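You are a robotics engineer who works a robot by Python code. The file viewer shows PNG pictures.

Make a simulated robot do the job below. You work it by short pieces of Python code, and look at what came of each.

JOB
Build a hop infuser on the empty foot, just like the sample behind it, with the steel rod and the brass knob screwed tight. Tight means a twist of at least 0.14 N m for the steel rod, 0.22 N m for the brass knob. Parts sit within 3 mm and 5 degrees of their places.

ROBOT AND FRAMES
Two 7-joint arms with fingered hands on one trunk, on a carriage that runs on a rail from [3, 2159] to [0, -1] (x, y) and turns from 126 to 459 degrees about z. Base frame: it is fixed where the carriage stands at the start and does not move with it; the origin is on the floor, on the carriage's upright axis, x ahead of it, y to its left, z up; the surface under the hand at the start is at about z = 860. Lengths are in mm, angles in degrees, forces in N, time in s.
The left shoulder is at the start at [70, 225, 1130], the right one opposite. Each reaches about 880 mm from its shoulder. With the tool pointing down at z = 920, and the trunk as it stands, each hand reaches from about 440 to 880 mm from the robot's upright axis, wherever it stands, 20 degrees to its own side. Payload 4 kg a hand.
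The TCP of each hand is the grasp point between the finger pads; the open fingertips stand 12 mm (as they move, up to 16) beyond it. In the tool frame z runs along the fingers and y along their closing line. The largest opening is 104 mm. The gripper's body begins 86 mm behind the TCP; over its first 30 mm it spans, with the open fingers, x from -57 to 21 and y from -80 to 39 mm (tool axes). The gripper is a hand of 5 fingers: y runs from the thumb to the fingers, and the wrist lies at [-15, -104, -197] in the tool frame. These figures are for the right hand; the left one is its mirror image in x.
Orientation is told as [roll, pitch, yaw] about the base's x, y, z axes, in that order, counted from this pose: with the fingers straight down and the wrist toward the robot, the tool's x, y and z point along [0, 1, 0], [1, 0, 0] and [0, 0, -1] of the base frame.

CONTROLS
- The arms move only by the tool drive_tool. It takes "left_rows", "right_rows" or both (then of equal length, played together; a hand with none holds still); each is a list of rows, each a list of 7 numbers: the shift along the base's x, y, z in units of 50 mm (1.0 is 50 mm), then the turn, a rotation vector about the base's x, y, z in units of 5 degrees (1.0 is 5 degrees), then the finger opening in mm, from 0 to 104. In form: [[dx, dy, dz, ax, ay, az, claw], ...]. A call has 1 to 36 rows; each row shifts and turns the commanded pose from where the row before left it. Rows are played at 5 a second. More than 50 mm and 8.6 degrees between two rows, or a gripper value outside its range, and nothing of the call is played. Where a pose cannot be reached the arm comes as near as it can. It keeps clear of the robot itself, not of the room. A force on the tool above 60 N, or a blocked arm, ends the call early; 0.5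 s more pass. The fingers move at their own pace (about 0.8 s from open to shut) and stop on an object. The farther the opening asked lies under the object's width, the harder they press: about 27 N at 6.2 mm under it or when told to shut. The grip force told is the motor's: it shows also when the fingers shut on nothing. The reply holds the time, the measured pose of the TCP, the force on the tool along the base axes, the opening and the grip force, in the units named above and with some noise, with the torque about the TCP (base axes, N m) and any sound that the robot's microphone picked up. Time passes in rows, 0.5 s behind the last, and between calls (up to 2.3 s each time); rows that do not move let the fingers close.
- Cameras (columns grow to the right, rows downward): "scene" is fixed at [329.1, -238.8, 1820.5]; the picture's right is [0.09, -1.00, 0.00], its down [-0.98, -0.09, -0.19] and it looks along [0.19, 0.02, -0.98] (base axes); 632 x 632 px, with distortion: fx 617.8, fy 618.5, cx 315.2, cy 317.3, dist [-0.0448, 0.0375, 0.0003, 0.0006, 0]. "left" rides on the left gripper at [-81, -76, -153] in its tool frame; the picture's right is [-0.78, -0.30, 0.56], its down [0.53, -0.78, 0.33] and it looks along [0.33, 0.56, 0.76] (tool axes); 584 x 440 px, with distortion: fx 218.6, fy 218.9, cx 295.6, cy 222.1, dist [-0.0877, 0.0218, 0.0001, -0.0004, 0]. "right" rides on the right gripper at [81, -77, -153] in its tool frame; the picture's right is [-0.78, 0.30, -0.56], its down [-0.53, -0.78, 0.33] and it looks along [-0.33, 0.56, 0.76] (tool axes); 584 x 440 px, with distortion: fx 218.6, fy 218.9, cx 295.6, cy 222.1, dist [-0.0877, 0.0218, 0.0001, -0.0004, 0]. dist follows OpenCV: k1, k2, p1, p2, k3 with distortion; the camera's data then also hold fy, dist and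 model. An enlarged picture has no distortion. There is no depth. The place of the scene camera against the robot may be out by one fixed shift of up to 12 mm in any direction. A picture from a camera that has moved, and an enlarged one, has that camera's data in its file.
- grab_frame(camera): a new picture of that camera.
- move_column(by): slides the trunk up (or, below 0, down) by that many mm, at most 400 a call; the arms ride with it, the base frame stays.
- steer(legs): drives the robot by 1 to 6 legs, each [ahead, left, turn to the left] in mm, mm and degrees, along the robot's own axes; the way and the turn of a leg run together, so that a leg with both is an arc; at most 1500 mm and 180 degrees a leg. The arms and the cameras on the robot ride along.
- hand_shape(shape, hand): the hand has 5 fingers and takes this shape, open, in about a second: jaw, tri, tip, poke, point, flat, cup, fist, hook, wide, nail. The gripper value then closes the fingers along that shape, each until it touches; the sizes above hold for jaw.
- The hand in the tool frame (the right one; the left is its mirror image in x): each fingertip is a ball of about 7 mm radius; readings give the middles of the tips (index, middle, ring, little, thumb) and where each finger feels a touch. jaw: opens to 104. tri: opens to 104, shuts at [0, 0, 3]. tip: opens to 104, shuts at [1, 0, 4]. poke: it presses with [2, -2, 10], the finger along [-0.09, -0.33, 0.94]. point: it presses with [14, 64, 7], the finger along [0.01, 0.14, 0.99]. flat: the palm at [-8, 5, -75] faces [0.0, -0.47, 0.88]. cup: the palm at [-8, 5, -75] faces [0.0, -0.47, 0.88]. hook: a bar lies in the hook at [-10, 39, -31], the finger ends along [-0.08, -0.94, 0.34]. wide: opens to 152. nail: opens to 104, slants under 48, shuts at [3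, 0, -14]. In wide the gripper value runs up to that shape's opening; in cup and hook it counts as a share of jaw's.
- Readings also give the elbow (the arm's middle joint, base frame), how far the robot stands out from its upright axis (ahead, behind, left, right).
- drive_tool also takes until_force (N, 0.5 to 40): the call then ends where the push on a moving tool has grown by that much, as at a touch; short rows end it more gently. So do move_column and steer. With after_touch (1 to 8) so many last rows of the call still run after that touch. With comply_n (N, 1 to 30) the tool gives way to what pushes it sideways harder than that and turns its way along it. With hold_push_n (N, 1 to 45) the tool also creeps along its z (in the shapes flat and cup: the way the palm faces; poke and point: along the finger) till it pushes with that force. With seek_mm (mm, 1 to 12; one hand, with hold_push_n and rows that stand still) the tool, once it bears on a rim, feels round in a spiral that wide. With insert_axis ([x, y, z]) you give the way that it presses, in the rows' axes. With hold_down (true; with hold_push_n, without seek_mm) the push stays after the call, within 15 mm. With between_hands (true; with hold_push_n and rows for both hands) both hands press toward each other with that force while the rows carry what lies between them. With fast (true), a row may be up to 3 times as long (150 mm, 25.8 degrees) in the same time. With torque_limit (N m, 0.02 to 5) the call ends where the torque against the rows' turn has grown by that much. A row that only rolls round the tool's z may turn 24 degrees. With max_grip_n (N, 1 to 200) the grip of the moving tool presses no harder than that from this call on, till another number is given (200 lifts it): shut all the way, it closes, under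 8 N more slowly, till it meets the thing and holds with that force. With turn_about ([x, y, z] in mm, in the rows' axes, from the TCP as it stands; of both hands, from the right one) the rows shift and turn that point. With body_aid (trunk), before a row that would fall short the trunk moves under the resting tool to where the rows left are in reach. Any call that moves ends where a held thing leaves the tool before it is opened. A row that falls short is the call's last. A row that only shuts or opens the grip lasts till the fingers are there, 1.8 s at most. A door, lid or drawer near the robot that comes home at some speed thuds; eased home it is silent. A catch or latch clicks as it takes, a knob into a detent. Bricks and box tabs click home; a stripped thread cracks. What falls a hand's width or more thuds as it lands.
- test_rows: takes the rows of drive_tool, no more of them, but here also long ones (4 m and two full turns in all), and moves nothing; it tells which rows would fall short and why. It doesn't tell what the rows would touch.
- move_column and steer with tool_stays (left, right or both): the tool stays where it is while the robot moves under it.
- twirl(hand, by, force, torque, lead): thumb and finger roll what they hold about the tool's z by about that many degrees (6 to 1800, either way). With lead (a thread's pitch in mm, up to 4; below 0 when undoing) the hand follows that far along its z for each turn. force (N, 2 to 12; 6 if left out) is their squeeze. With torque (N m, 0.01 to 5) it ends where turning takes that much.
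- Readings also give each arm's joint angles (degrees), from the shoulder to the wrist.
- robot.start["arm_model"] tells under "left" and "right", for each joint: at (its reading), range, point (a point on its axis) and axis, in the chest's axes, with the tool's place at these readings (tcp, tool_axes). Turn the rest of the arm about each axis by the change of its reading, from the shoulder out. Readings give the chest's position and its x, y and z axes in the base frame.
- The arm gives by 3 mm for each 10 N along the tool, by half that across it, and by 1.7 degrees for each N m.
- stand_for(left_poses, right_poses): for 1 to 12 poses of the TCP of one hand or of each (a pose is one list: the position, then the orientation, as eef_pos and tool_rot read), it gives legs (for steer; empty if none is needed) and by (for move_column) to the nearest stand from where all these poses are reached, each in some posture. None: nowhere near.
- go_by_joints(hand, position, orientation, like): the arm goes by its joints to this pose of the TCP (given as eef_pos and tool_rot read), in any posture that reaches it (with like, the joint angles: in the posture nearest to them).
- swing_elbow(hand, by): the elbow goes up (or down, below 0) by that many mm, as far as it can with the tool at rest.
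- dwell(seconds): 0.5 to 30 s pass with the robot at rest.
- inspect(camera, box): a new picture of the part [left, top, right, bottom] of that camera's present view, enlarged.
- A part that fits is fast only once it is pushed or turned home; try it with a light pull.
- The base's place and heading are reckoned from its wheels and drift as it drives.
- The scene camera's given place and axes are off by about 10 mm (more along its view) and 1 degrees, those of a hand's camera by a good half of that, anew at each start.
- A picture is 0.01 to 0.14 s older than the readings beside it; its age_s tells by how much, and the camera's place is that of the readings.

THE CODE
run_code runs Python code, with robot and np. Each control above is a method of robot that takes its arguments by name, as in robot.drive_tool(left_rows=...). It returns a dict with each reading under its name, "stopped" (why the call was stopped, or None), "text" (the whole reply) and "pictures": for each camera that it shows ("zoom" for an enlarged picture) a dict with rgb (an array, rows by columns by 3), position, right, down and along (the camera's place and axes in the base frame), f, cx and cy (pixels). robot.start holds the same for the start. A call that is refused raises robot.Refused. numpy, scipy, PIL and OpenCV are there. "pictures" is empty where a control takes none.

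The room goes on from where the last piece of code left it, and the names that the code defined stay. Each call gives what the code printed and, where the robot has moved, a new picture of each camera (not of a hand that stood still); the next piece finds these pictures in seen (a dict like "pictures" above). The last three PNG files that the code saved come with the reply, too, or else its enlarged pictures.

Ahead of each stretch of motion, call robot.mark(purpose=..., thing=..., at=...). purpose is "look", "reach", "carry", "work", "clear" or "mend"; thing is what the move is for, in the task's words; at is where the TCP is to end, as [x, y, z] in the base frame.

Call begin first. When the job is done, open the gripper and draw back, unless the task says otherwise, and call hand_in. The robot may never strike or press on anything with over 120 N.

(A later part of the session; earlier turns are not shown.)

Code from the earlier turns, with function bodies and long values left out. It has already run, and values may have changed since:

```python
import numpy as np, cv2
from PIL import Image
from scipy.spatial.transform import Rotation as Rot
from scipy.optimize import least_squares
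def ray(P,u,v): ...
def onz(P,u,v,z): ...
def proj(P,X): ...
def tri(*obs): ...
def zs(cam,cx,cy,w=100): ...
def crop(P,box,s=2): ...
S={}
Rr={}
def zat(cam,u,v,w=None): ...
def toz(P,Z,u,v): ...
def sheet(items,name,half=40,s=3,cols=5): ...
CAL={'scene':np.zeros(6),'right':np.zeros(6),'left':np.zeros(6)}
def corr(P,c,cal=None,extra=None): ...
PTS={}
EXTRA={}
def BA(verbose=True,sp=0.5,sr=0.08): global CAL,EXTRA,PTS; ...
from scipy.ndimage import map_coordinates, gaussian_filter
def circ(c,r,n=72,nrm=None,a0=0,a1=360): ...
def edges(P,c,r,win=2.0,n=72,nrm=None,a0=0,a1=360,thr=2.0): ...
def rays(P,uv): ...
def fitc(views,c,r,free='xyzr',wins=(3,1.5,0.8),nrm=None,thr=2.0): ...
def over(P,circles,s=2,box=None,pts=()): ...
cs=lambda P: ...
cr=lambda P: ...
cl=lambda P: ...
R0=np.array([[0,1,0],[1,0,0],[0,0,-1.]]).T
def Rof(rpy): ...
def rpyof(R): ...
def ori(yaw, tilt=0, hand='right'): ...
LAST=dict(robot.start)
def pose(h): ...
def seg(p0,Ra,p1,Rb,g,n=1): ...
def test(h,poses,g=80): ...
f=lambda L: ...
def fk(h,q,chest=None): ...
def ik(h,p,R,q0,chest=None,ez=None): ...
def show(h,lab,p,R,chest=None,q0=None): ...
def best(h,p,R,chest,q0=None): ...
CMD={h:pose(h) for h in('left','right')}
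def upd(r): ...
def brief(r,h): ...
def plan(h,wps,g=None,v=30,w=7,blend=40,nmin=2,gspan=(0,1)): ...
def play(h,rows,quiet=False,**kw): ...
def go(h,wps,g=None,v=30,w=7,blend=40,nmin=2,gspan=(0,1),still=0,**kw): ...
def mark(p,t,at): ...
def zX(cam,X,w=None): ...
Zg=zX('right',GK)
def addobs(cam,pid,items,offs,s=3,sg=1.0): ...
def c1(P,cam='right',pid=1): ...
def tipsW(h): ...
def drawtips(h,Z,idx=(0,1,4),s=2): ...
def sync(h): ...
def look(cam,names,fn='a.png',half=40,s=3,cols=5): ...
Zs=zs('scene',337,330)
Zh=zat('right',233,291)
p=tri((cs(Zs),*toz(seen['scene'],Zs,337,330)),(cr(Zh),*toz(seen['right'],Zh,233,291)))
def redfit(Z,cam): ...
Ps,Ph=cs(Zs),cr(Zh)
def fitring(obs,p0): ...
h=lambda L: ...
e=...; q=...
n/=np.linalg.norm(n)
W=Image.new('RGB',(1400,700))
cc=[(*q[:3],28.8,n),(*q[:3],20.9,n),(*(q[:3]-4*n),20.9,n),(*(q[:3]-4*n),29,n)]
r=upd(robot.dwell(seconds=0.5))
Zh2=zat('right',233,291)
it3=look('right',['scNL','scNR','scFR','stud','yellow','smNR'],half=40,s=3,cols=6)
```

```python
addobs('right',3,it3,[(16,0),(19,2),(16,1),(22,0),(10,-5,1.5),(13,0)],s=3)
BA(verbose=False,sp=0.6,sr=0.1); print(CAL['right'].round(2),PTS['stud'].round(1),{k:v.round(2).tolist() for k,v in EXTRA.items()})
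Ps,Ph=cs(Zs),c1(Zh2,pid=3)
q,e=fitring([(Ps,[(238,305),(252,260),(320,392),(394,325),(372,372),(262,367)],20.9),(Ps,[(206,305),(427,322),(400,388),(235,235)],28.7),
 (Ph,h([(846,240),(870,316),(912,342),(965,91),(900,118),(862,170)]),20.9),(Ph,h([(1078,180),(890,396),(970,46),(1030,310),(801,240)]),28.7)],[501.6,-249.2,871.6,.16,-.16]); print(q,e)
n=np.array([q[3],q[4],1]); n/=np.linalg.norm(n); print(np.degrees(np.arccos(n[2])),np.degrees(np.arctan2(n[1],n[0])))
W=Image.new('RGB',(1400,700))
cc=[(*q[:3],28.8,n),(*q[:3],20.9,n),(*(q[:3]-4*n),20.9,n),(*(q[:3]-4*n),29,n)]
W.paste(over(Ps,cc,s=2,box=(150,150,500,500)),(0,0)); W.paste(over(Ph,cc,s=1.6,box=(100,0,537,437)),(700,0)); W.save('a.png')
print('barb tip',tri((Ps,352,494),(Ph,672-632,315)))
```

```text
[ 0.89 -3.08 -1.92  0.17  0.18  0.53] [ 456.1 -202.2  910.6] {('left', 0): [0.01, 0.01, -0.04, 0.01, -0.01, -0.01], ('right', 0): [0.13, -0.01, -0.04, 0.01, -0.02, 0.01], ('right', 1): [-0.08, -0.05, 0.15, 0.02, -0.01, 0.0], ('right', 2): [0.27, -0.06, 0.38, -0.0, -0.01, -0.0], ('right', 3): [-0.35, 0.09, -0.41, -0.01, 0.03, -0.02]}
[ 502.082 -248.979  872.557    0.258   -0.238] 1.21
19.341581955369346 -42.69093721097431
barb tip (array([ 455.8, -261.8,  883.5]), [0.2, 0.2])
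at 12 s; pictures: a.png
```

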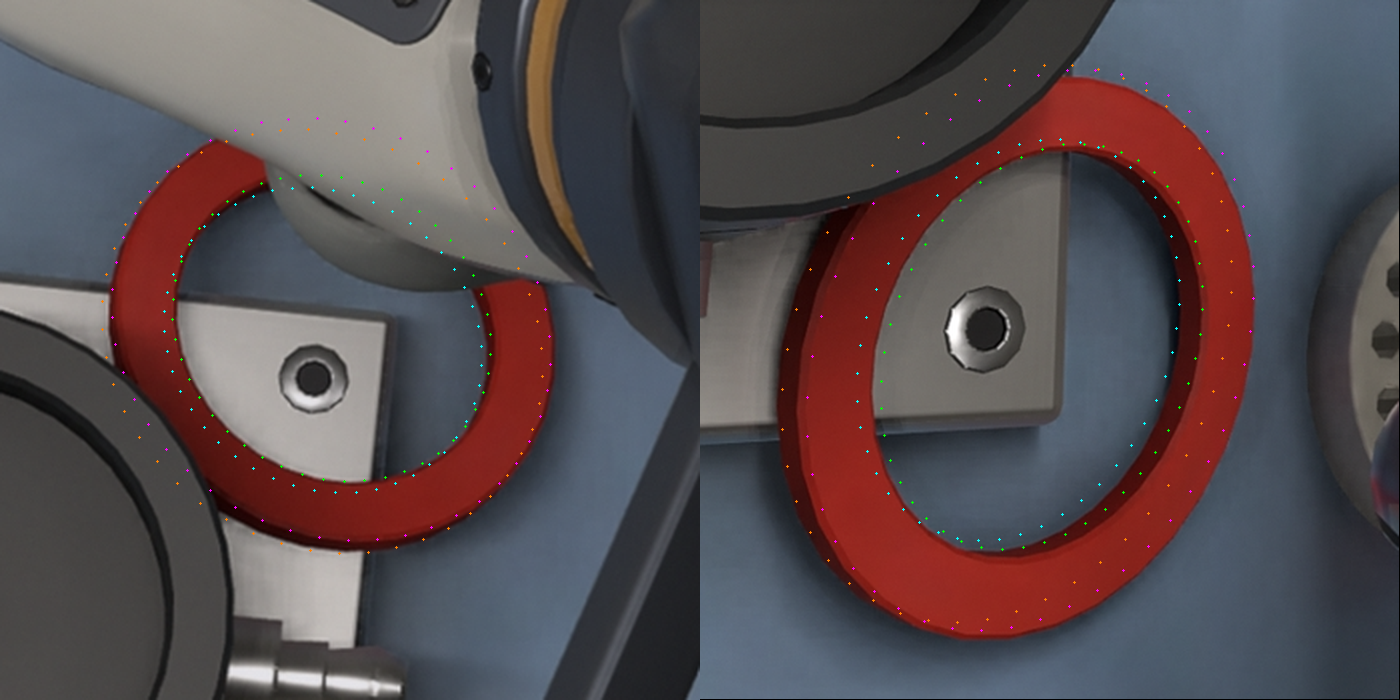

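```python
r=upd(robot.dwell(seconds=1.0))
Zs=zs('scene',337,330); Zh3=zat('right',233,291)
print(np.abs(Zh3['rgb'].astype(int)-Zh2['rgb']).mean(), np.abs(Zh['rgb'].astype(int)-Zh2['rgb']).mean())
Zh3.update({k:Zh2[k] for k in('position','right','down','along')})
Ps,Ph=cs(Zs),c1(Zh3,pid=3)
def redness(Z):
    im=gaussian_filter(Z['rgb'].astype(float),(0.7,0.7,0)); return ((im[...,0]-0.5*(im[...,1]+im[...,2]))/(im.sum(2)/3+12))
def ringmask(P,q,shape,ro=29,ri=20.7,th=4,ss=2):
    n=np.array([q[3],q[4],1]); n/=np.linalg.norm(n); M=np.zeros((shape[0]*ss,shape[1]*ss),np.uint8)
    L=[[((proj(P,circ(q[:3]-t*n,r,64,n))+.5)*ss-.5)*16 for t in(0.,th)] for r in (ro,ri)]
    hull=cv2.convexHull(np.vstack(L[0]).astype(np.int32)); cv2.fillPoly(M,[hull],1,shift=4)
    A=np.zeros_like(M);B=np.zeros_like(M); cv2.fillPoly(A,[L[1][0].astype(np.int32)],1,shift=4); cv2.fillPoly(B,[L[1][1].astype(np.int32)],1,shift=4)
    return cv2.resize((M*(1-A*B)).astype(np.float32),(shape[1],shape[0]),interpolation=cv2.INTER_AREA)
from scipy.optimize import minimize
def fitred(views,q0,th=4,occl=None):
    data=[]
    for i,P in enumerate(views):
        m=(redness(P)>0.5).astype(np.float32); w=np.ones_like(m)
        if occl is not None and occl[i] is not None:
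            for poly in occl[i]: cv2.fillPoly(w,[np.array(poly,np.int32)],0)
        data.append((P,m,w))
    def cost(x):
        q=q0+x*np.array([1,1,1,.03,.03]); return sum((np.abs(ringmask(P,q,m.shape,th=th)-m)*w).sum() for P,m,w in data)
    s=minimize(cost,np.zeros(5),method='Nelder-Mead',options={'initial_simplex':np.vstack([np.zeros(5),np.eye(5)*1.0]),'xatol':.02,'fatol':2,'maxfev':500})
    return q0+s.x*np.array([1,1,1,.03,.03]),s.fun
oc=[[[(200,190),(270,215),(290,255),(340,290),(440,295),(460,190)],[(150,300),(205,335),(250,375),(266,420),(150,420)]],[[(100,140),(190,135),(270,100),(330,50),(345,20),(100,20)]]]
for th in (3,4,5):
    qq,c=fitred([Ps,Ph],q.copy(),th,oc); n=np.array([qq[3],qq[4],1]); n/=np.linalg.norm(n); print(th,qq.round(2),c,np.degrees(np.arccos(n[2])),np.degrees(np.arctan2(n[1],n[0])))
    if th==4: q4,n4=qq,n
W=Image.new('RGB',(1400,700)); q,n=q4,n4
cc=[(*q[:3],28.8,n),(*q[:3],20.9,n),(*(q[:3]-4*n),20.9,n),(*(q[:3]-4*n),29,n)]
W.paste(over(Ps,cc,s=2,box=(150,150,500,500)),(0,0)); W.paste(over(Ph,cc,s=1.6,box=(100,0,537,437)),(700,0)); W.save('a.png')
```

```text
6.288939051918736 5.6867043920137705
3 [ 502.35 -249.49  870.17    0.2    -0.16] 2878.5 14.719773745998445 -38.78080066528815
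4 [ 502.28 -249.47  871.12    0.22   -0.15] 4310.5 14.910563501157416 -33.85144668674408
5 [ 502.69 -249.45  870.64    0.22   -0.13] 6225.5 14.256364601569215 -30.534755170808918
at 13 s; pictures: scene, a.png
```

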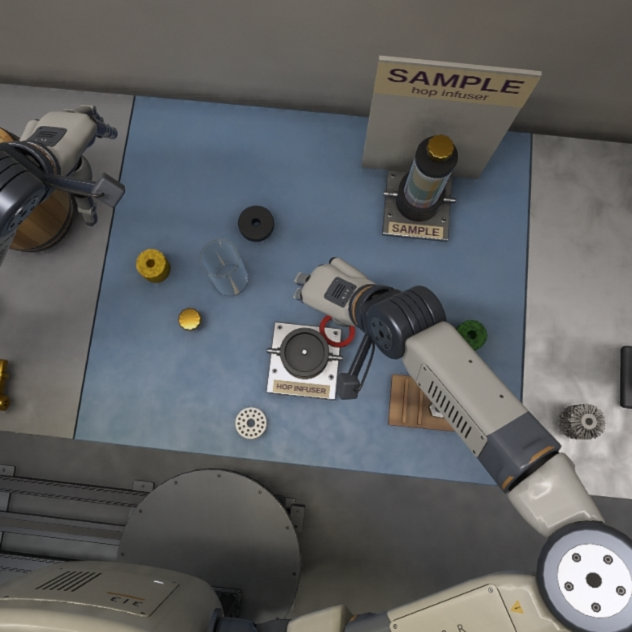

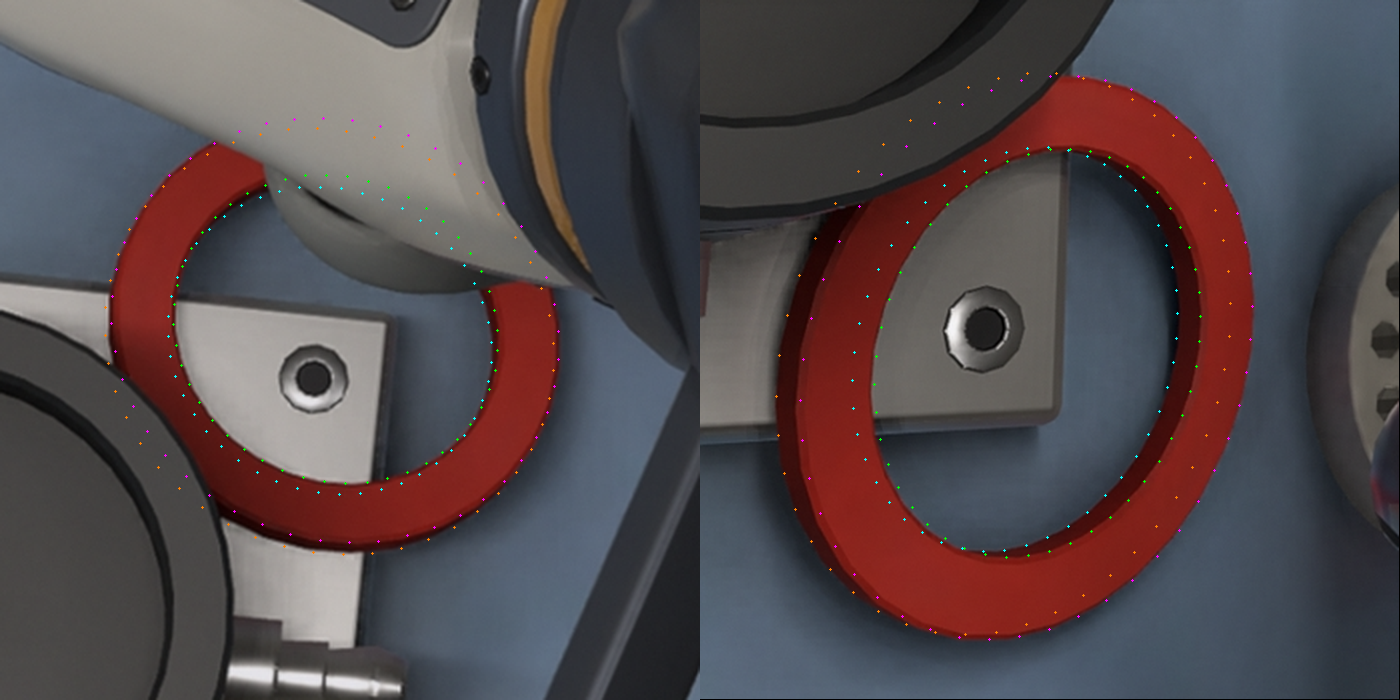

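```python
def ori2(yaw,tilt=0,pitch=0,hand='right'):
    s=1 if hand=='right' else -1
    return Rot.from_euler('xyz',[s*tilt,pitch,yaw],degrees=True).as_matrix()@R0
RG=ori2(51,10,-1.8); C=np.array([502.05,-249.25,868.0])
G0=C-RG@np.array([0,1.0,3.5]); print(G0)
mark('mend','red gasket',G0)
sync('right')
r=go('right',[((G0[0]+3,G0[1]+1,915),ori2(54,7,-1.5)),(G0+[0,0,9],RG)],g=72,v=22,gspan=(0,.5),blend=20)
sync('right')
r=go('right',[(G0+[0,0,-3],RG)],v=2,until_force=2.0)
print(r['right_fingertips']); print(tipsW('right').round(1))
```

```text
[ 501.82518015 -250.49338329  871.41371558]
t 14.7 stopped: None | eef_pos=[499.9, -250.9, 881.7] tool_rot=[10.1, -1.9, 51.2] contact_force=[0.3, -0.2, 0.0] ft_torque=[-0.03, 0.01, 0.0] grip_width=75.2 finger_force=0.1 elbow=[220.4, -519.3, 1205.9]
    right joints allow a turn about the tool's z of: [30.0, -50.0]
    cmd [ 501.8 -250.5  880.4] [10.  -1.8 51. ]
t 16.8 stopped: stopped in row 8 (right hand): the force on the tool changed by as much as was asked; the commanded pose now lies on the row's line, as far along as the tool got | eef_pos=[503.8, -250.9, 873.6] tool_rot=[9.9, -1.9, 50.7] contact_force=[0.3, 0.0, 0.6] ft_torque=[-0.01, 0.03, 0.02] grip_width=74.7 finger_force=0.0 elbow=[225.5, -519.8, 1202.6]
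    right_touch: [-, -, -, -, [-6.1, -48.5, 11.0]]
    right joints allow a turn about the tool's z of: [30.0, -40.0]
    stopped in row 8 (right hand): the force on the tool changed by as much as was asked; the commanded pose now lies on the row's line, as far along as the tool got
    cmd [ 503.8 -250.9  873.6] [ 9.9 -1.9 50.7]
[[8.9, 43.7, 4.3], [-8.4, 43.3, 4.3], [-24.7, -7.0, -56.2], [-35.8, -7.8, -61.6], [-0.5, -43.4, 3.0]]
[[ 524.2 -211.   872.3]
 [ 537.2 -222.   869.4]
 [ 524.6 -279.2  924.5]
 [ 533.2 -287.4  927.8]
 [ 476.4 -284.4  869.1]]
at 17 s; pictures: scene, right
```

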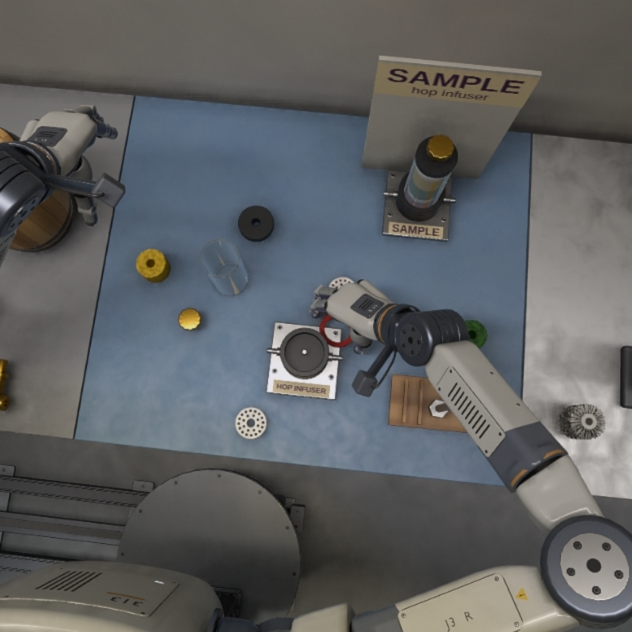

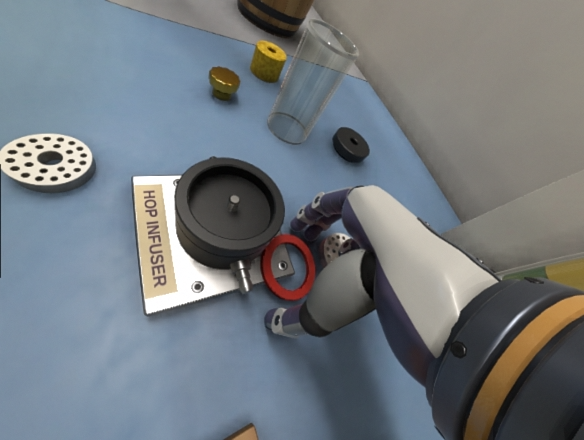

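```python
RG=ori2(51,10,0.3); p,R=CMD['right']
mark('mend','red gasket',[502,-250.3,871.3])
rows=seg(p,R,p+[-1.6,0.5,-1.4],RG,65,1)+[[0,0,0,0,0,0,65]]*3
r=play('right',f(rows),hold_push_n=2.0)
print(r['right_fingertips']); print(tipsW('right').round(1))
Zg2=zX('right',G0); Image.fromarray(Zg2['rgb']).resize((1168,886),Image.LANCZOS).save('b.png')
```

```text
t 18.1 stopped: None | eef_pos=[501.4, -250.1, 873.4] tool_rot=[10.0, 0.1, 51.1] contact_force=[-0.6, -0.6, 1.9] ft_torque=[0.03, -0.05, 0.01] grip_width=65.6 finger_force=0.2 elbow=[231.4, -515.6, 1210.9]
    right_mean force: [0.37, 0.26, 2.77]
    right_touch: [-, [-12.8, 38.0, 12.3], -, -, -]
    right joints allow a turn about the tool's z of: [30.0, -50.0]
    cmd [ 501.4 -250.1  873.4] [10.   0.1 51.1]
[[7.8, 39.1, 4.0], [-9.2, 39.1, 4.5], [-24.7, -7.0, -56.2], [-35.8, -7.8, -61.6], [1.2, -40.6, 3.1]]
[[ 519.4 -214.4  870.7]
 [ 532.4 -224.9  867.3]
 [ 523.6 -276.9  924.5]
 [ 532.3 -285.   927.9]
 [ 474.6 -280.6  870.6]]
at 18 s; pictures: scene, right, b.png
```

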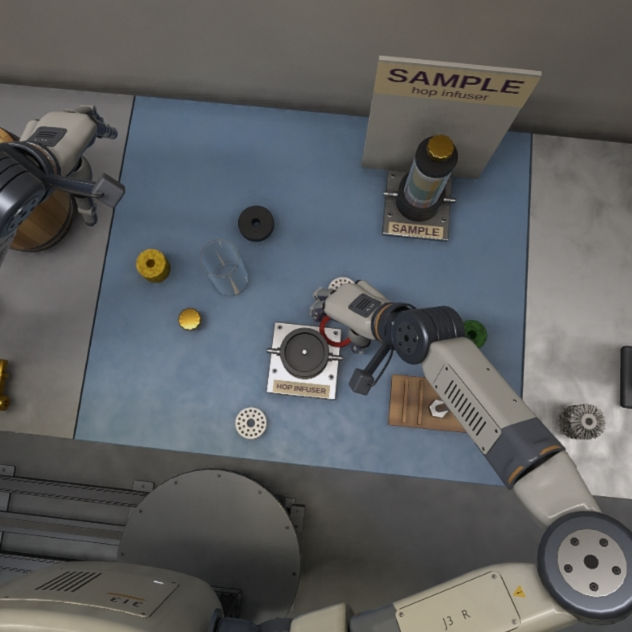

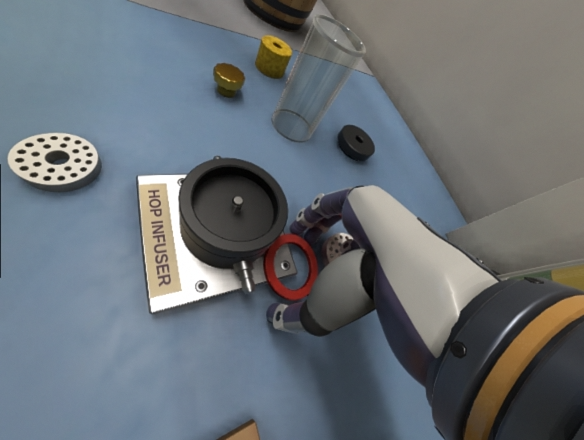

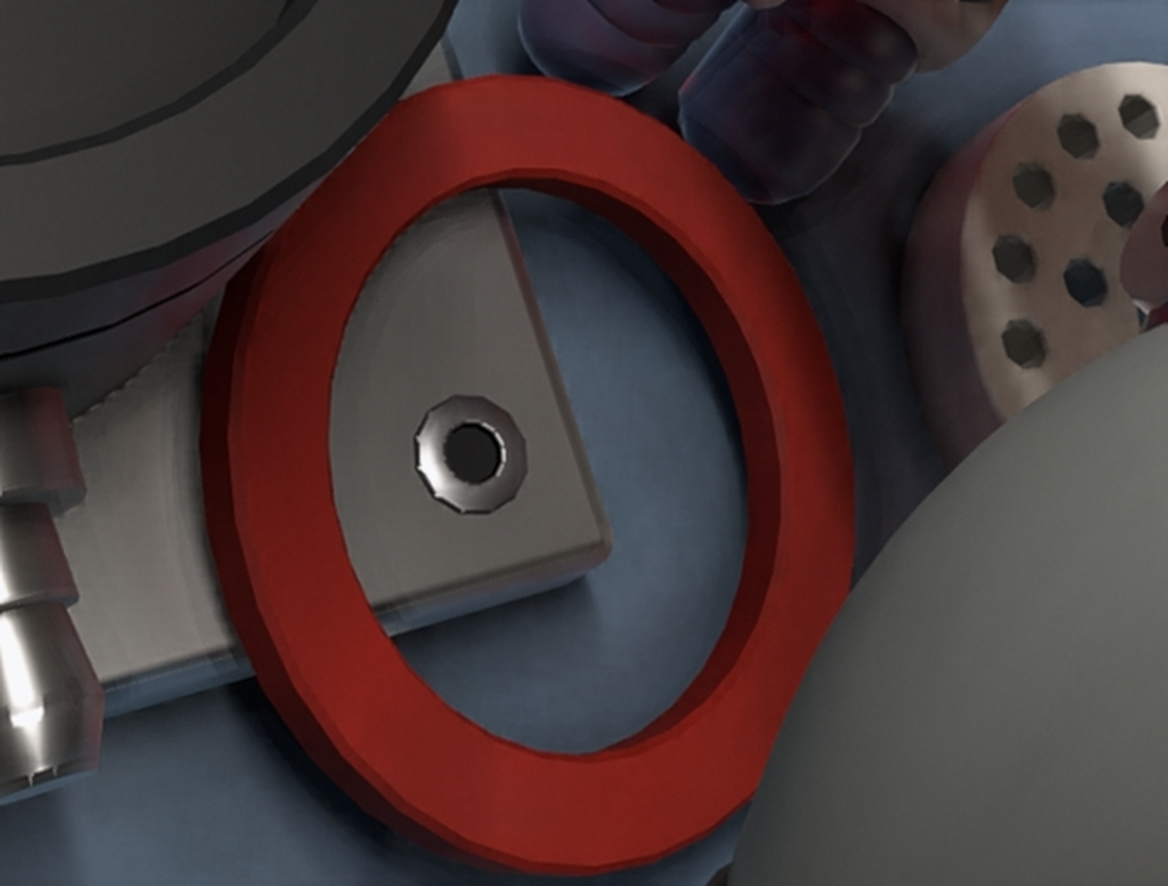

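```python
RG=ori2(51,6,-1.4); p,R=CMD['right']
mark('mend','red gasket',[502,-250,871.5])
rows=seg(p,R,p+[0.3,0.6,-1.2],RG,65,1)+[[0,0,0,0,0,0,65]]*2+[[0,0,0,0,0,0,49]]*2
r=play('right',f(rows),hold_push_n=2.5,max_grip_n=4)
print(r['right_fingertips']); print(tipsW('right').round(1))
Zg2=zX('right',G0,110); Image.fromarray(Zg2['rgb']).resize((1168,886),Image.LANCZOS).save('b.png')
```

```text
t 20.0 stopped: None | eef_pos=[501.5, -250.3, 872.1] tool_rot=[6.2, -1.2, 51.0] contact_force=[-0.5, 0.7, 1.3] ft_torque=[-0.04, 0.0, 0.0] grip_width=53.1 finger_force=4.2 elbow=[226.2, -517.2, 1214.7]
    right_mean force: [0.12, 0.15, 1.69]
    right_touch: [[7.1, 27.5, 3.2], [-8.7, 28.2, 6.0], -, -, [-2.0, -30.9, 5.6]]
    right joints allow a turn about the tool's z of: [20.0, -70.0]
    cmd [ 501.5 -250.3  872.1] [ 6.2 -1.2 51. ]
[[9.3, 32.2, 4.0], [-8.8, 32.7, 3.5], [-25.0, -6.5, -59.5], [-35.7, -8.4, -64.7], [0.4, -35.5, 3.0]]
[[ 514.3 -219.1  869.8]
 [ 528.6 -230.1  868.4]
 [ 521.  -276.   928.4]
 [ 528.4 -284.5  932.4]
 [ 478.6 -277.4  868.4]]
at 20 s; pictures: scene, right, b.png
```

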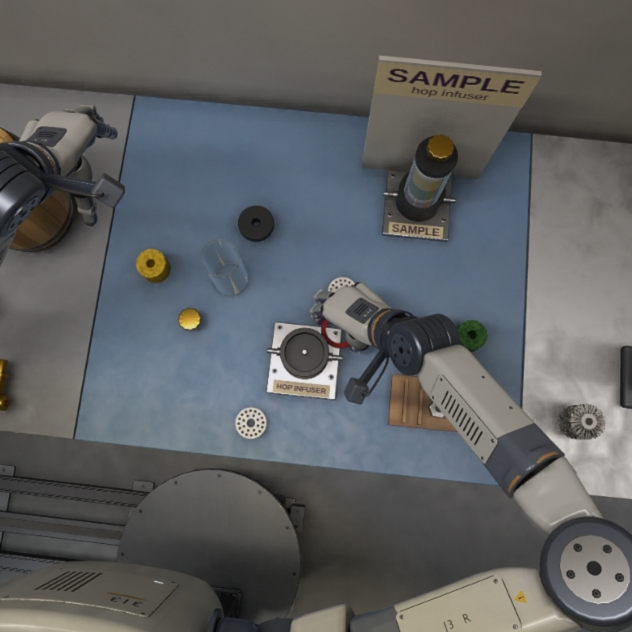

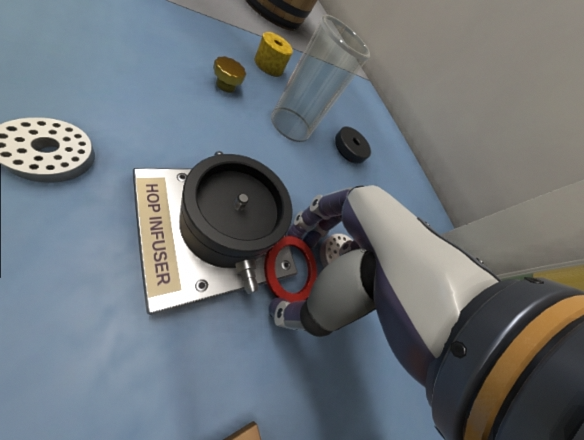

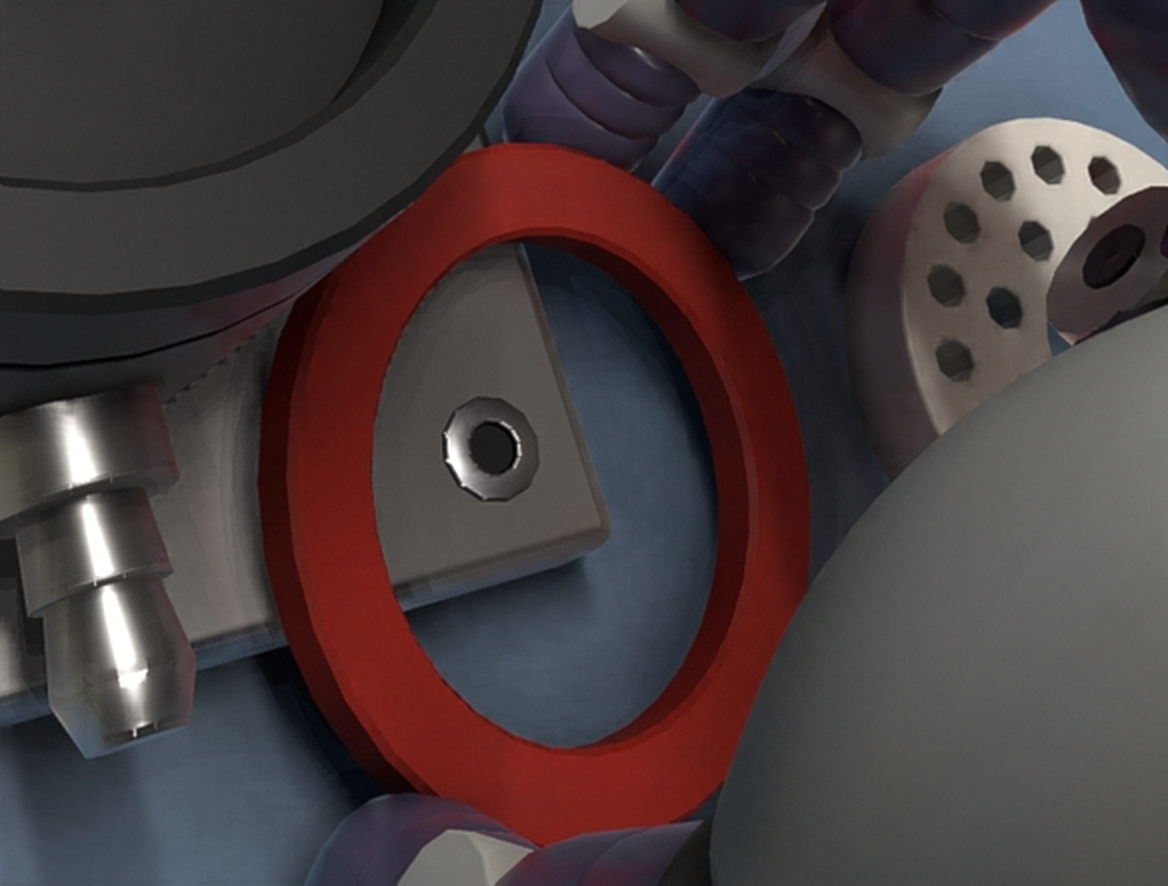

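```python
FOOT=PTS['stud'][:2].copy()
p,R=CMD['right']; n=np.array([.2,-.16,1]); n/=np.linalg.norm(n)
Rl=Rot.align_vectors([[0,0,1]],[n])[0].as_matrix()@R; print(rpyof(Rl))
ct=R.T@(np.array([502.0,-249.3,868.7])-p); print(ct)
tgt=np.array([*FOOT,922.])-Rl@ct
mark('carry','red gasket',tgt)
r=go('right',[(p+[4,-4,12],R),(p+[3,-3,62],Rl),(tgt+[0,0,9],Rl),(tgt,Rl)],v=20,blend=14,still=2)
Zg3=zX('right',pose('right')[0]+[0,0,-10],120); Image.fromarray(Zg3['rgb']).resize((1168,886),Image.LANCZOS).save('a.png')
print(r['right_fingertips'])
```

```text
[-8.16927309 -1.24687783 51.30842184]
[-0.13024742  1.02036248  3.42810385]
t 22.6 stopped: None | eef_pos=[455.2, -201.6, 925.9] tool_rot=[-8.1, -1.2, 51.1] contact_force=[-0.3, -1.5, -0.6] ft_torque=[0.03, -0.03, 0.01] grip_width=52.2 finger_force=4.4 elbow=[210.8, -478.6, 1305.9]
    right_mean force: [-0.29, 0.21, 0.14]
    right_touch: [[8.3, 27.0, 4.0], [-7.3, 27.2, 4.2], -, -, [0.5, -29.1, 3.2]]
    right joints allow a turn about the tool's z of: [110.0, 0.0]
    cmd [ 455.  -202.6  925.4] [-8.2 -1.2 51.3]
[[9.3, 32.2, 4.0], [-9.0, 32.6, 4.0], [-25.2, -6.0, -60.5], [-35.7, -7.0, -66.7], [0.4, -35.5, 3.0]]
at 23 s; pictures: scene, right, a.png
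```

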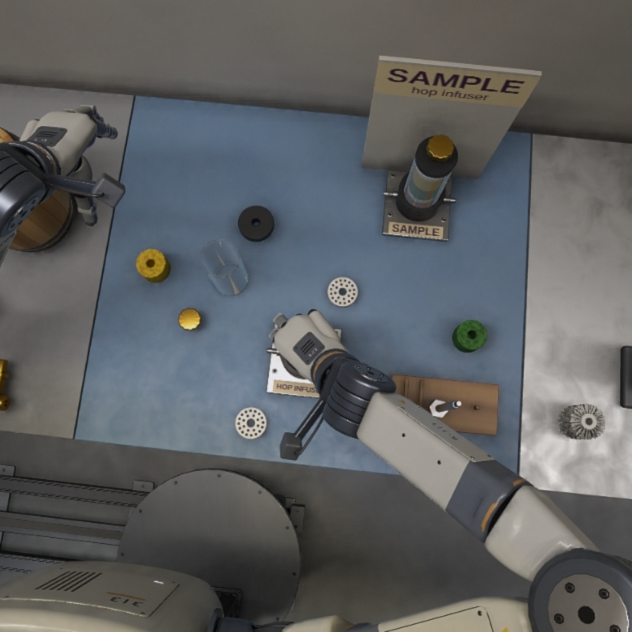

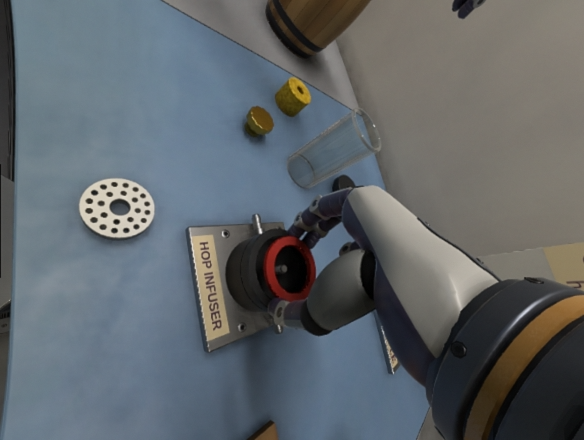

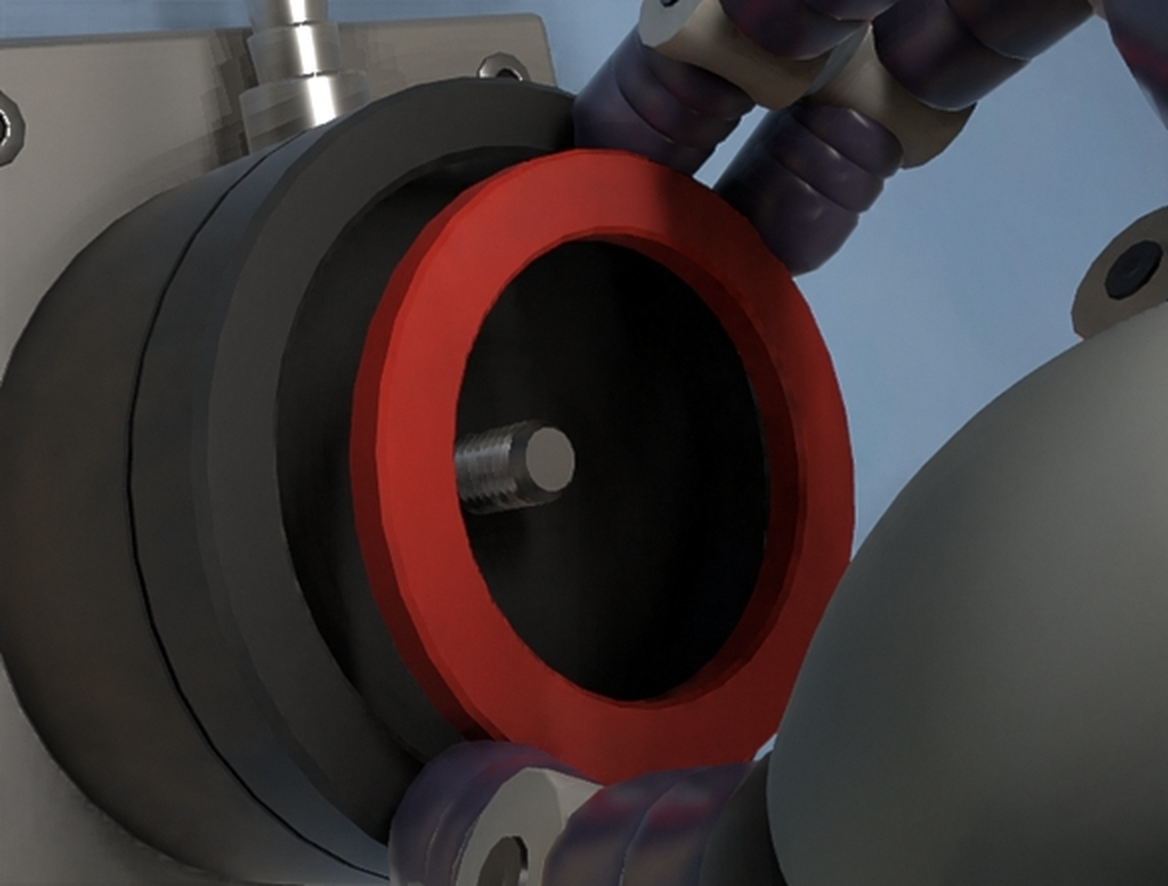

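```python
P=cr(Zg3)
rim=fitc([(P,90,235)],[*FOOT,910.6],30.54,'xy',wins=(2,1,.6),thr=.6); st=fitc([P],[*FOOT,910.6],3,'xy',wins=(1.5,.7)); print('rim',rim,'stud',st)
oc=[[[(215,400),(235,368),(270,372),(300,390),(380,378),(395,335),(425,280),(500,280),(500,442),(215,442)]]]
q,c=fitred([P],np.array([*FOOT,924,0,0.]),3,oc); print(q.round(2),c)
q,c=fitred([P],q,3,oc); print(q.round(2),c)
print('edge in',fitc([(P,60,230)],q[:3],20.8,'xyz',nrm=(q[3],q[4],1),wins=(1,.6)))
p,R=pose('right'); print('tool',R.T@(q[:3]-p))
n=np.array([q[3],q[4],1]); n/=np.linalg.norm(n)
over(P,[(*q[:3],29,n),(*q[:3],20.7,n),(*(q[:3]-3*n),20.7,n),(*(q[:3]-3*n),29,n),tuple(rim[0])],s=2).save('a.png')
```

```text
rim (array([ 454.61, -202.43,  910.6 ,   30.54]), 0.09, 72) stud (array([ 454.26, -202.63,  910.6 ,    3.  ]), 0.04, 72)
[ 452.08 -204.29  925.09    0.04   -0.01] 1837.0
[ 452.39 -204.34  924.55    0.03   -0.03] 1708.5
edge in (array([ 453.58, -204.28,  923.11,   20.8 ]), 0.07, 72)
tool [ 0.64337115 -3.92549815  1.19265283]
at 23 s; pictures: a.png
```

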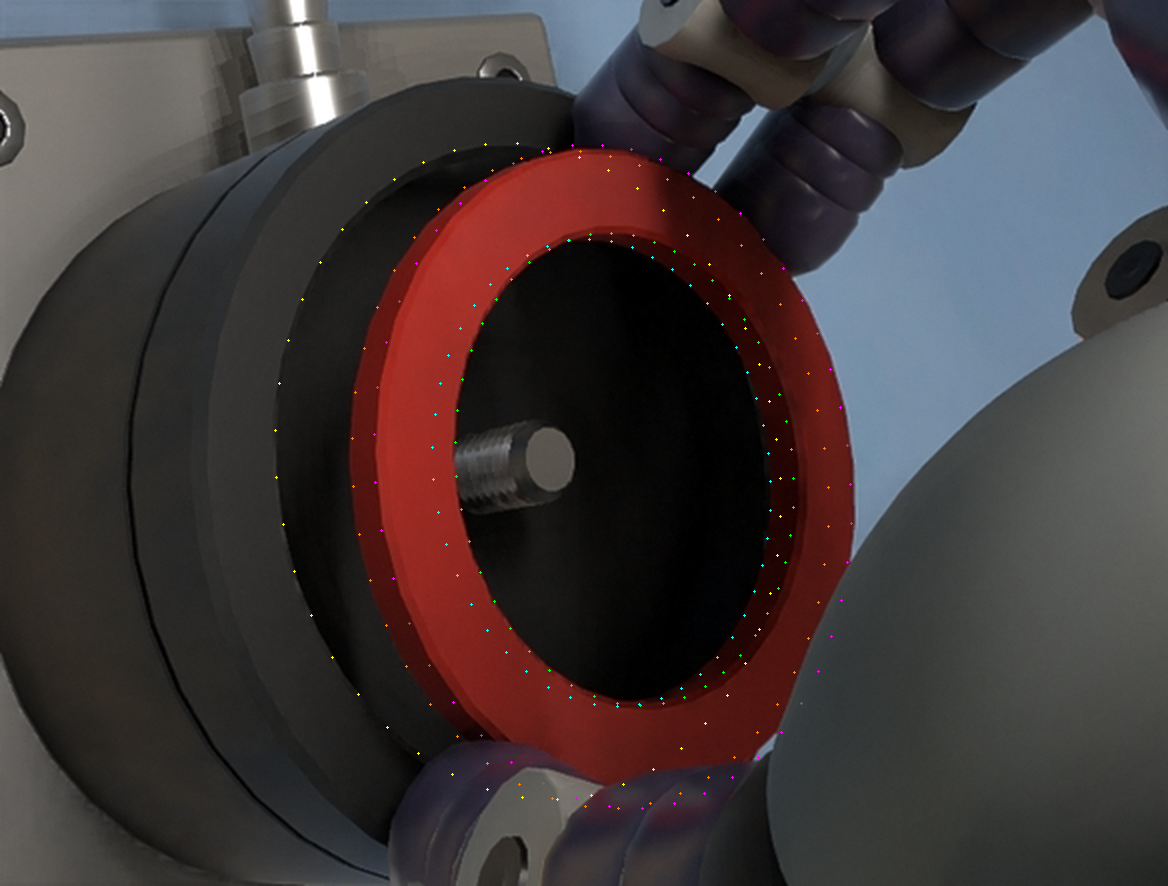

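```python
def ringmask2(P,q,shape,ro,ri,th,ch=0.5,ss=3):
    n=np.array([q[3],q[4],1]); n/=np.linalg.norm(n); M=np.zeros((shape[0]*ss,shape[1]*ss),np.uint8)
    pj=lambda t,r:np.round(((proj(P,circ(q[:3]-t*n,r,96,n))+.5)*ss-.5)*16).astype(np.int32)
    hull=cv2.convexHull(np.vstack([pj(0,ro-ch),pj(ch,ro),pj(th-ch,ro),pj(th,ro-ch)])); cv2.fillPoly(M,[hull],1,shift=4)
    H=np.ones_like(M)
    if ri>0:
        for t,r in[(0,ri+ch),(ch,ri),(th-ch,ri),(th,ri+ch)]:
            A=np.zeros_like(M); cv2.fillPoly(A,[pj(t,r)],1,shift=4); H&=A
    else: H*=0
    return cv2.resize((M*(1-H)).astype(np.float32),(shape[1],shape[0]),interpolation=cv2.INTER_AREA)
def redmask(P):
    im=P['rgb'].astype(float); d=im[...,0]-0.5*(im[...,1]+im[...,2])
    core=(redness(P)>0.6)&(d>10); loc=cv2.dilate(np.where(core,gaussian_filter(d,.7),0).astype(np.float32),np.ones((5,5)))
    bg=-cv2.dilate(-gaussian_filter(d,.7).astype(np.float32),np.ones((7,7))); 
    er=cv2.erode(core.astype(np.uint8),np.ones((5,5)))>0
    m=np.clip((d-bg)/(loc-bg+1e-6),0,1)*(loc>0); m[er]=1
    return m.astype(np.float32)
def fitred2(views,q0,dims,free_dims=False,occl=None):
    data=[]
    for i,P in enumerate(views):
        m=redmask(P); w=np.ones_like(m)
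        if occl is not None and occl[i] is not None:
            for poly in occl[i]: cv2.fillPoly(w,[np.array(poly,np.int32)],0)
        data.append((P,gaussian_filter(m,1.5),w))
    x=np.r_[q0,dims]; st=np.array([.15,.15,.15,.006,.006,.1,.1,.15]); k=8 if free_dims else 5
    res=lambda x:np.concatenate([((gaussian_filter(ringmask2(P,x[:5],m.shape,*x[5:]),1.5)-m)*w).ravel() for P,m,w in data])
    for it in range(9):
        r0=res(x); J=np.stack([(res(x+np.eye(8)[j]*st[j])-res(x-np.eye(8)[j]*st[j]))/2 for j in range(k)],1)
        w=1/np.sqrt(1+(r0/0.4)**2); dx=-np.linalg.lstsq(J*w[:,None],r0*w,rcond=None)[0]; x[:k]+=np.clip(dx*1.3,-8,8)*st[:k]
        if np.abs(dx).max()<.05: break
    return x.round(3),float((r0**2).sum())
V=[cs(S['gask']),c1(Rr['gask'],pid=0),c1(Zg)]
x,c=fitred2(V,np.array([549.9,-243.4,870.8,-.26,.12]),[29,20.7,4],True); print(x,c)
x2,c=fitred2([P],np.array([453,-204.3,924.3,.03,-.02]),x[5:],False,oc); print(x2,c)
print('tool',R.T@(x2[:3]-p))
print('rim z free',fitc([(P,80,235)],[*FOOT,910.6],30.54,'xyz',wins=(2,1,.6),thr=.6))
```

```text
[ 549.652 -243.545  871.66    -0.255    0.12    28.744   20.979    4.987] 553.2835693359375
[ 454.173 -204.301  923.447    0.012   -0.022   28.744   20.979    4.987] 92.47261047363281
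tool [-0.55047582 -2.79772211  2.49741194]
rim z free (array([ 455.56, -202.34,  909.05,   30.54]), 0.05, 69)
at 23 s; pictures: none, as the robot has not moved
```

```python
p,R=CMD['right']; mark('carry','red gasket',p+[0.9,1.9,-3.5])
rows=f([[0.9/50,1.9/50,-1/50,0,0,0,49]]+[[0,0,-1/50,0,0,0,49]]*6)
r=play('right',rows,until_force=1.5)
Zg4=zX('right',pose('right')[0]+[0,0,-10],120); P=cr(Zg4)
rim=fitc([(P,80,235)],[*FOOT,910.6],30.54,'xyz',wins=(2,1,.6),thr=.6); st=fitc([P],[*FOOT,910.6],3,'xy',wins=(1.5,.7)); print('rim',rim,'stud',st)
p,R=pose('right')
x3,c=fitred2([P],np.r_[p+R@[-.55,-2.8,2.5],.01,-.02],x[5:],False,oc); print(x3,c)
Image.fromarray(Zg4['rgb']).resize((1168,886),Image.LANCZOS).save('a.png')
```

```text
t 23.7 stopped: stopped in row 3 (right hand): the force on the tool changed by as much as was asked; the commanded pose now lies on the row's line, as far along as the tool got | eef_pos=[455.8, -201.0, 924.7] tool_rot=[-8.1, -1.2, 51.1] contact_force=[1.2, 0.8, -0.5] ft_torque=[0.03, -0.04, -0.05] grip_width=52.2 finger_force=3.8 elbow=[211.0, -480.7, 1305.1]
    right_touch: [[8.6, 28.2, 5.2], [-8.4, 27.2, 3.3], -, -, [-0.1, -29.1, 2.3]]
    right joints allow a turn about the tool's z of: [110.0, 0.0]
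    stopped in row 3 (right hand): the force on the tool changed by as much as was asked; the commanded pose now lies on the row's line, as far along as the tool got
    cmd [ 455.8 -201.   924.7] [-8.1 -1.2 51.1]
rim (array([ 457.13, -202.32,  907.87,   30.54]), 0.05, 69) stud (array([ 454.94, -202.62,  910.6 ,    3.  ]), 0.03, 72)
[ 455.412 -202.782  922.335    0.009   -0.022   28.744   20.979    4.987] 387.38519287109375
at 24 s; pictures: scene, a.png
```

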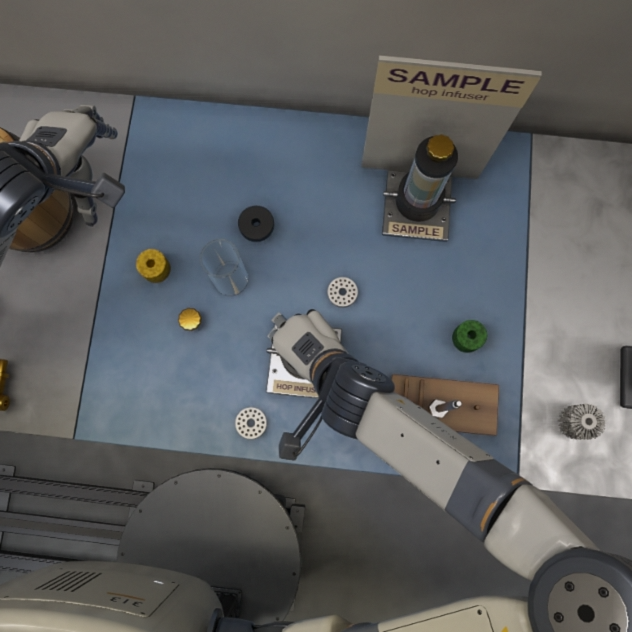

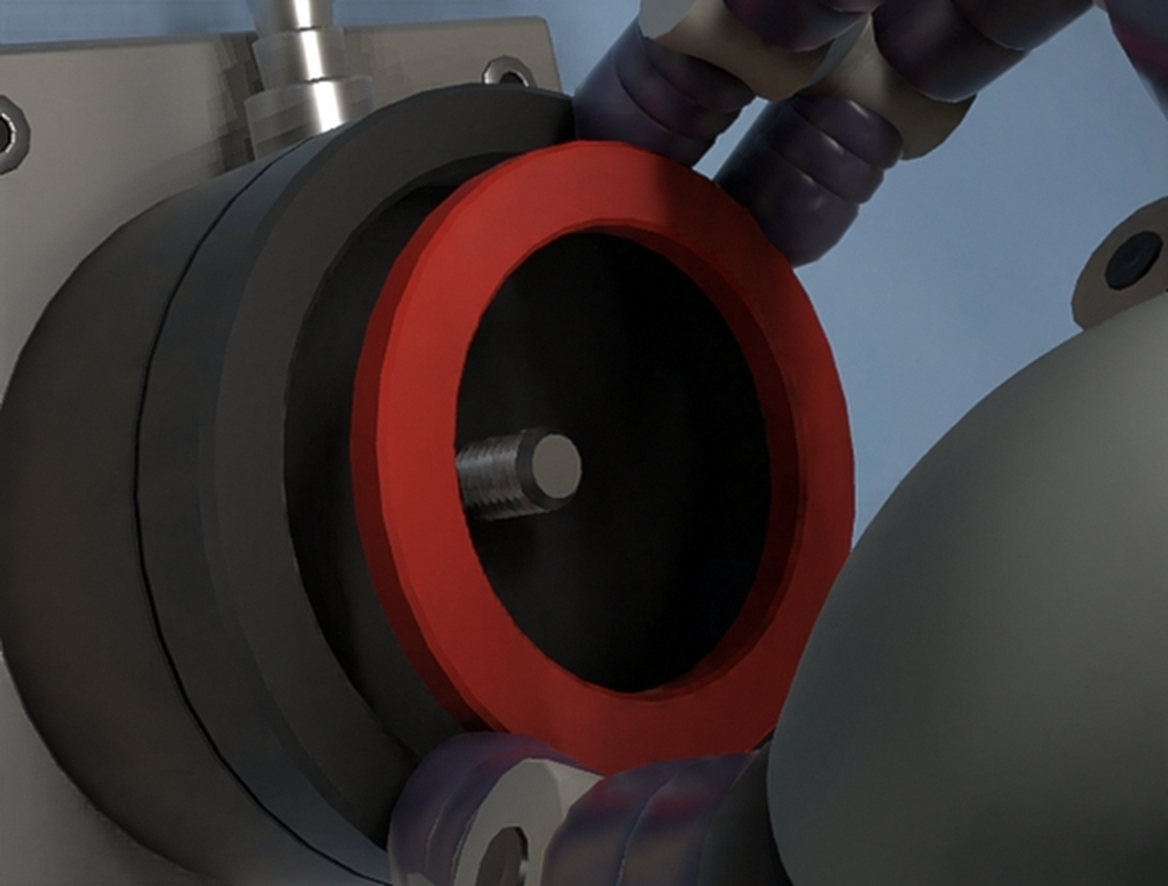

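```python
p,R=CMD['right']; mark('carry','red gasket',p+[0.2,0.2,-1.8])
r=play('right',f([[0.2/50,0.2/50,-1.8/50,0,0,0,49],[0,0,0,0,0,0,49],[0,0,0,0,0,0,58],[0,0,0,0,0,0,66],[0,0,0,0,0,0,66]]))
Zg5=zX('right',pose('right')[0]+[0,0,-10],120)
Image.fromarray(Zg5['rgb']).resize((1168,886),Image.LANCZOS).save('a.png')
```

```text
t 25.5 stopped: None | eef_pos=[455.0, -199.7, 922.8] tool_rot=[-8.1, -1.2, 51.1] contact_force=[-0.1, 0.2, 1.1] ft_torque=[-0.01, -0.01, -0.02] grip_width=67.0 finger_force=0.1 elbow=[211.3, -479.6, 1304.0]
    right_mean force: [-0.33, -0.09, 1.87]
    right joints allow a turn about the tool's z of: [100.0, 0.0]
    cmd [ 456.  -200.8  922.9] [-8.1 -1.2 51.1]
at 26 s; pictures: scene, right, a.png
```

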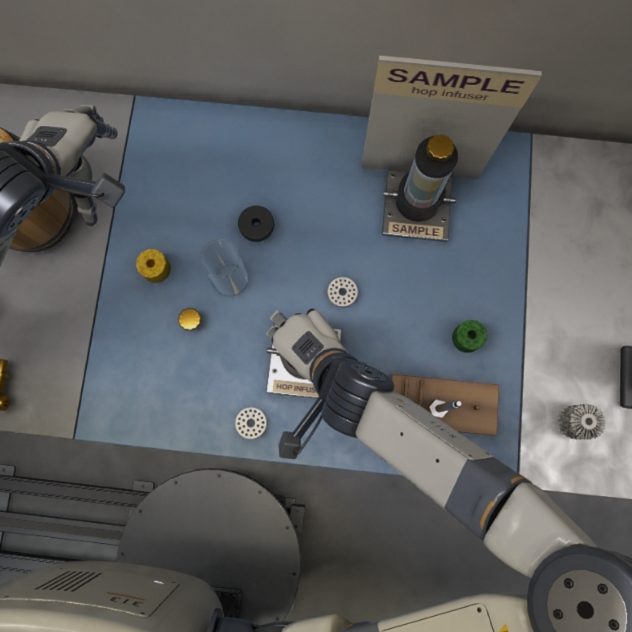

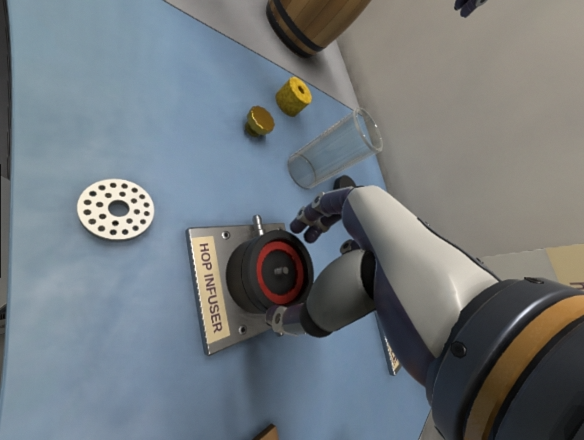

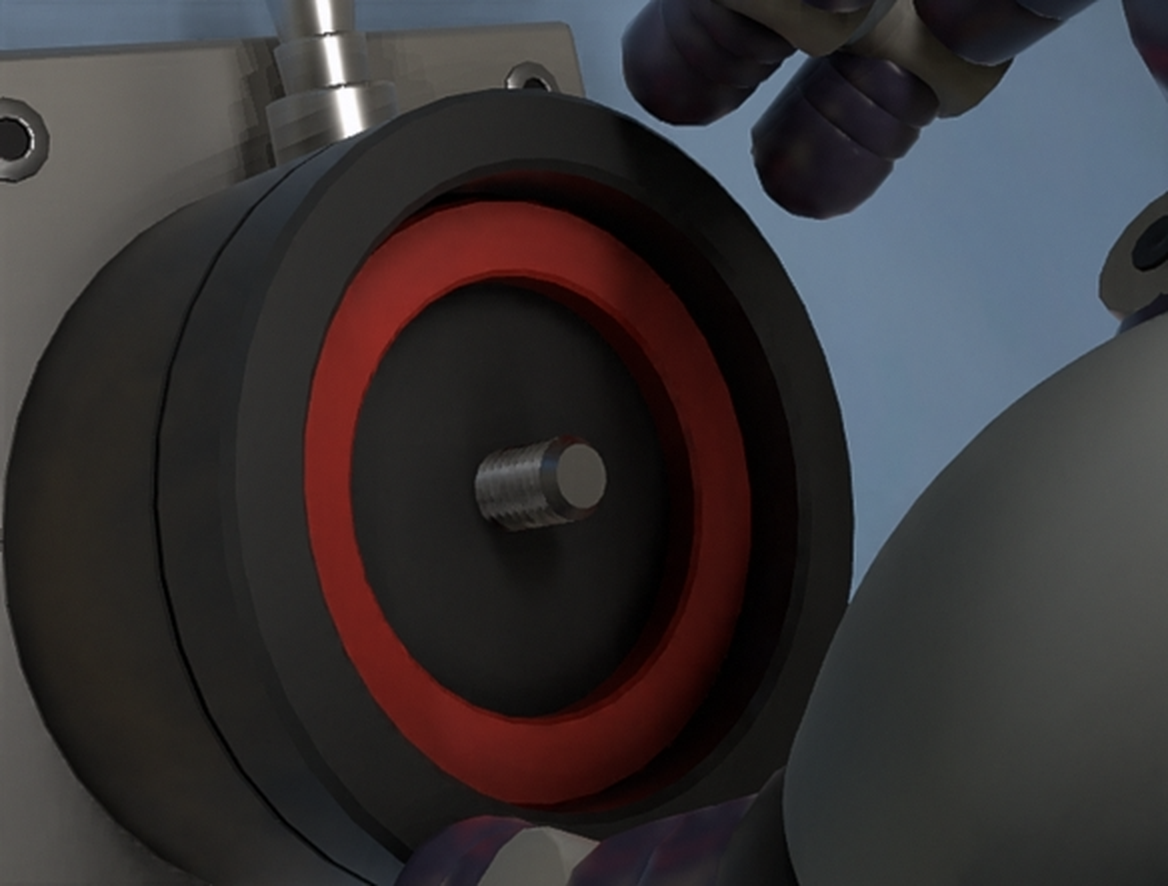

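```python
print(LAST['right_joint angles'])
rt=fitc([cs(S['rod']),c1(Rr['rod'],pid=0)],PTS['rodtop']-[0,0,3],3,wins=(1,.6)); print(rt,(PTS['hexA']+PTS['hexB'])/2)
ROD=(PTS['hexA']+PTS['hexB'])[:2]/2
print(test('right',[((*FOOT,1000),ori(45)),((*ROD,1045),ori(25)),((*ROD,988),ori(25)),((*ROD,1050),ori(25)),((*FOOT,1050),ori(80)),((*FOOT,1032),ori(80)),((*FOOT,1032),ori(40)),((*FOOT,1032),ori(0)),((*FOOT,1032),ori(-20))],g=30)['text'])
```

```text
[-35.2, 129.9, 20.4, 130.5, 73.6, -18.7, 27.2]
(array([ 393.34, -417.62, 1016.63,    2.99]), 0.02, 144) [ 393.57163689 -417.81745368  878.55577043]
every row is in reach
right fingertips at the last pose, as now bent (base frame): [[498.0, -208.0, 1027.0], [492.0, -225.0, 1027.0], [442.0, -224.0, 1087.0], [438.0, -234.0, 1094.0], [418.0, -188.0, 1028.0]]
at 26 s; pictures: scene
```

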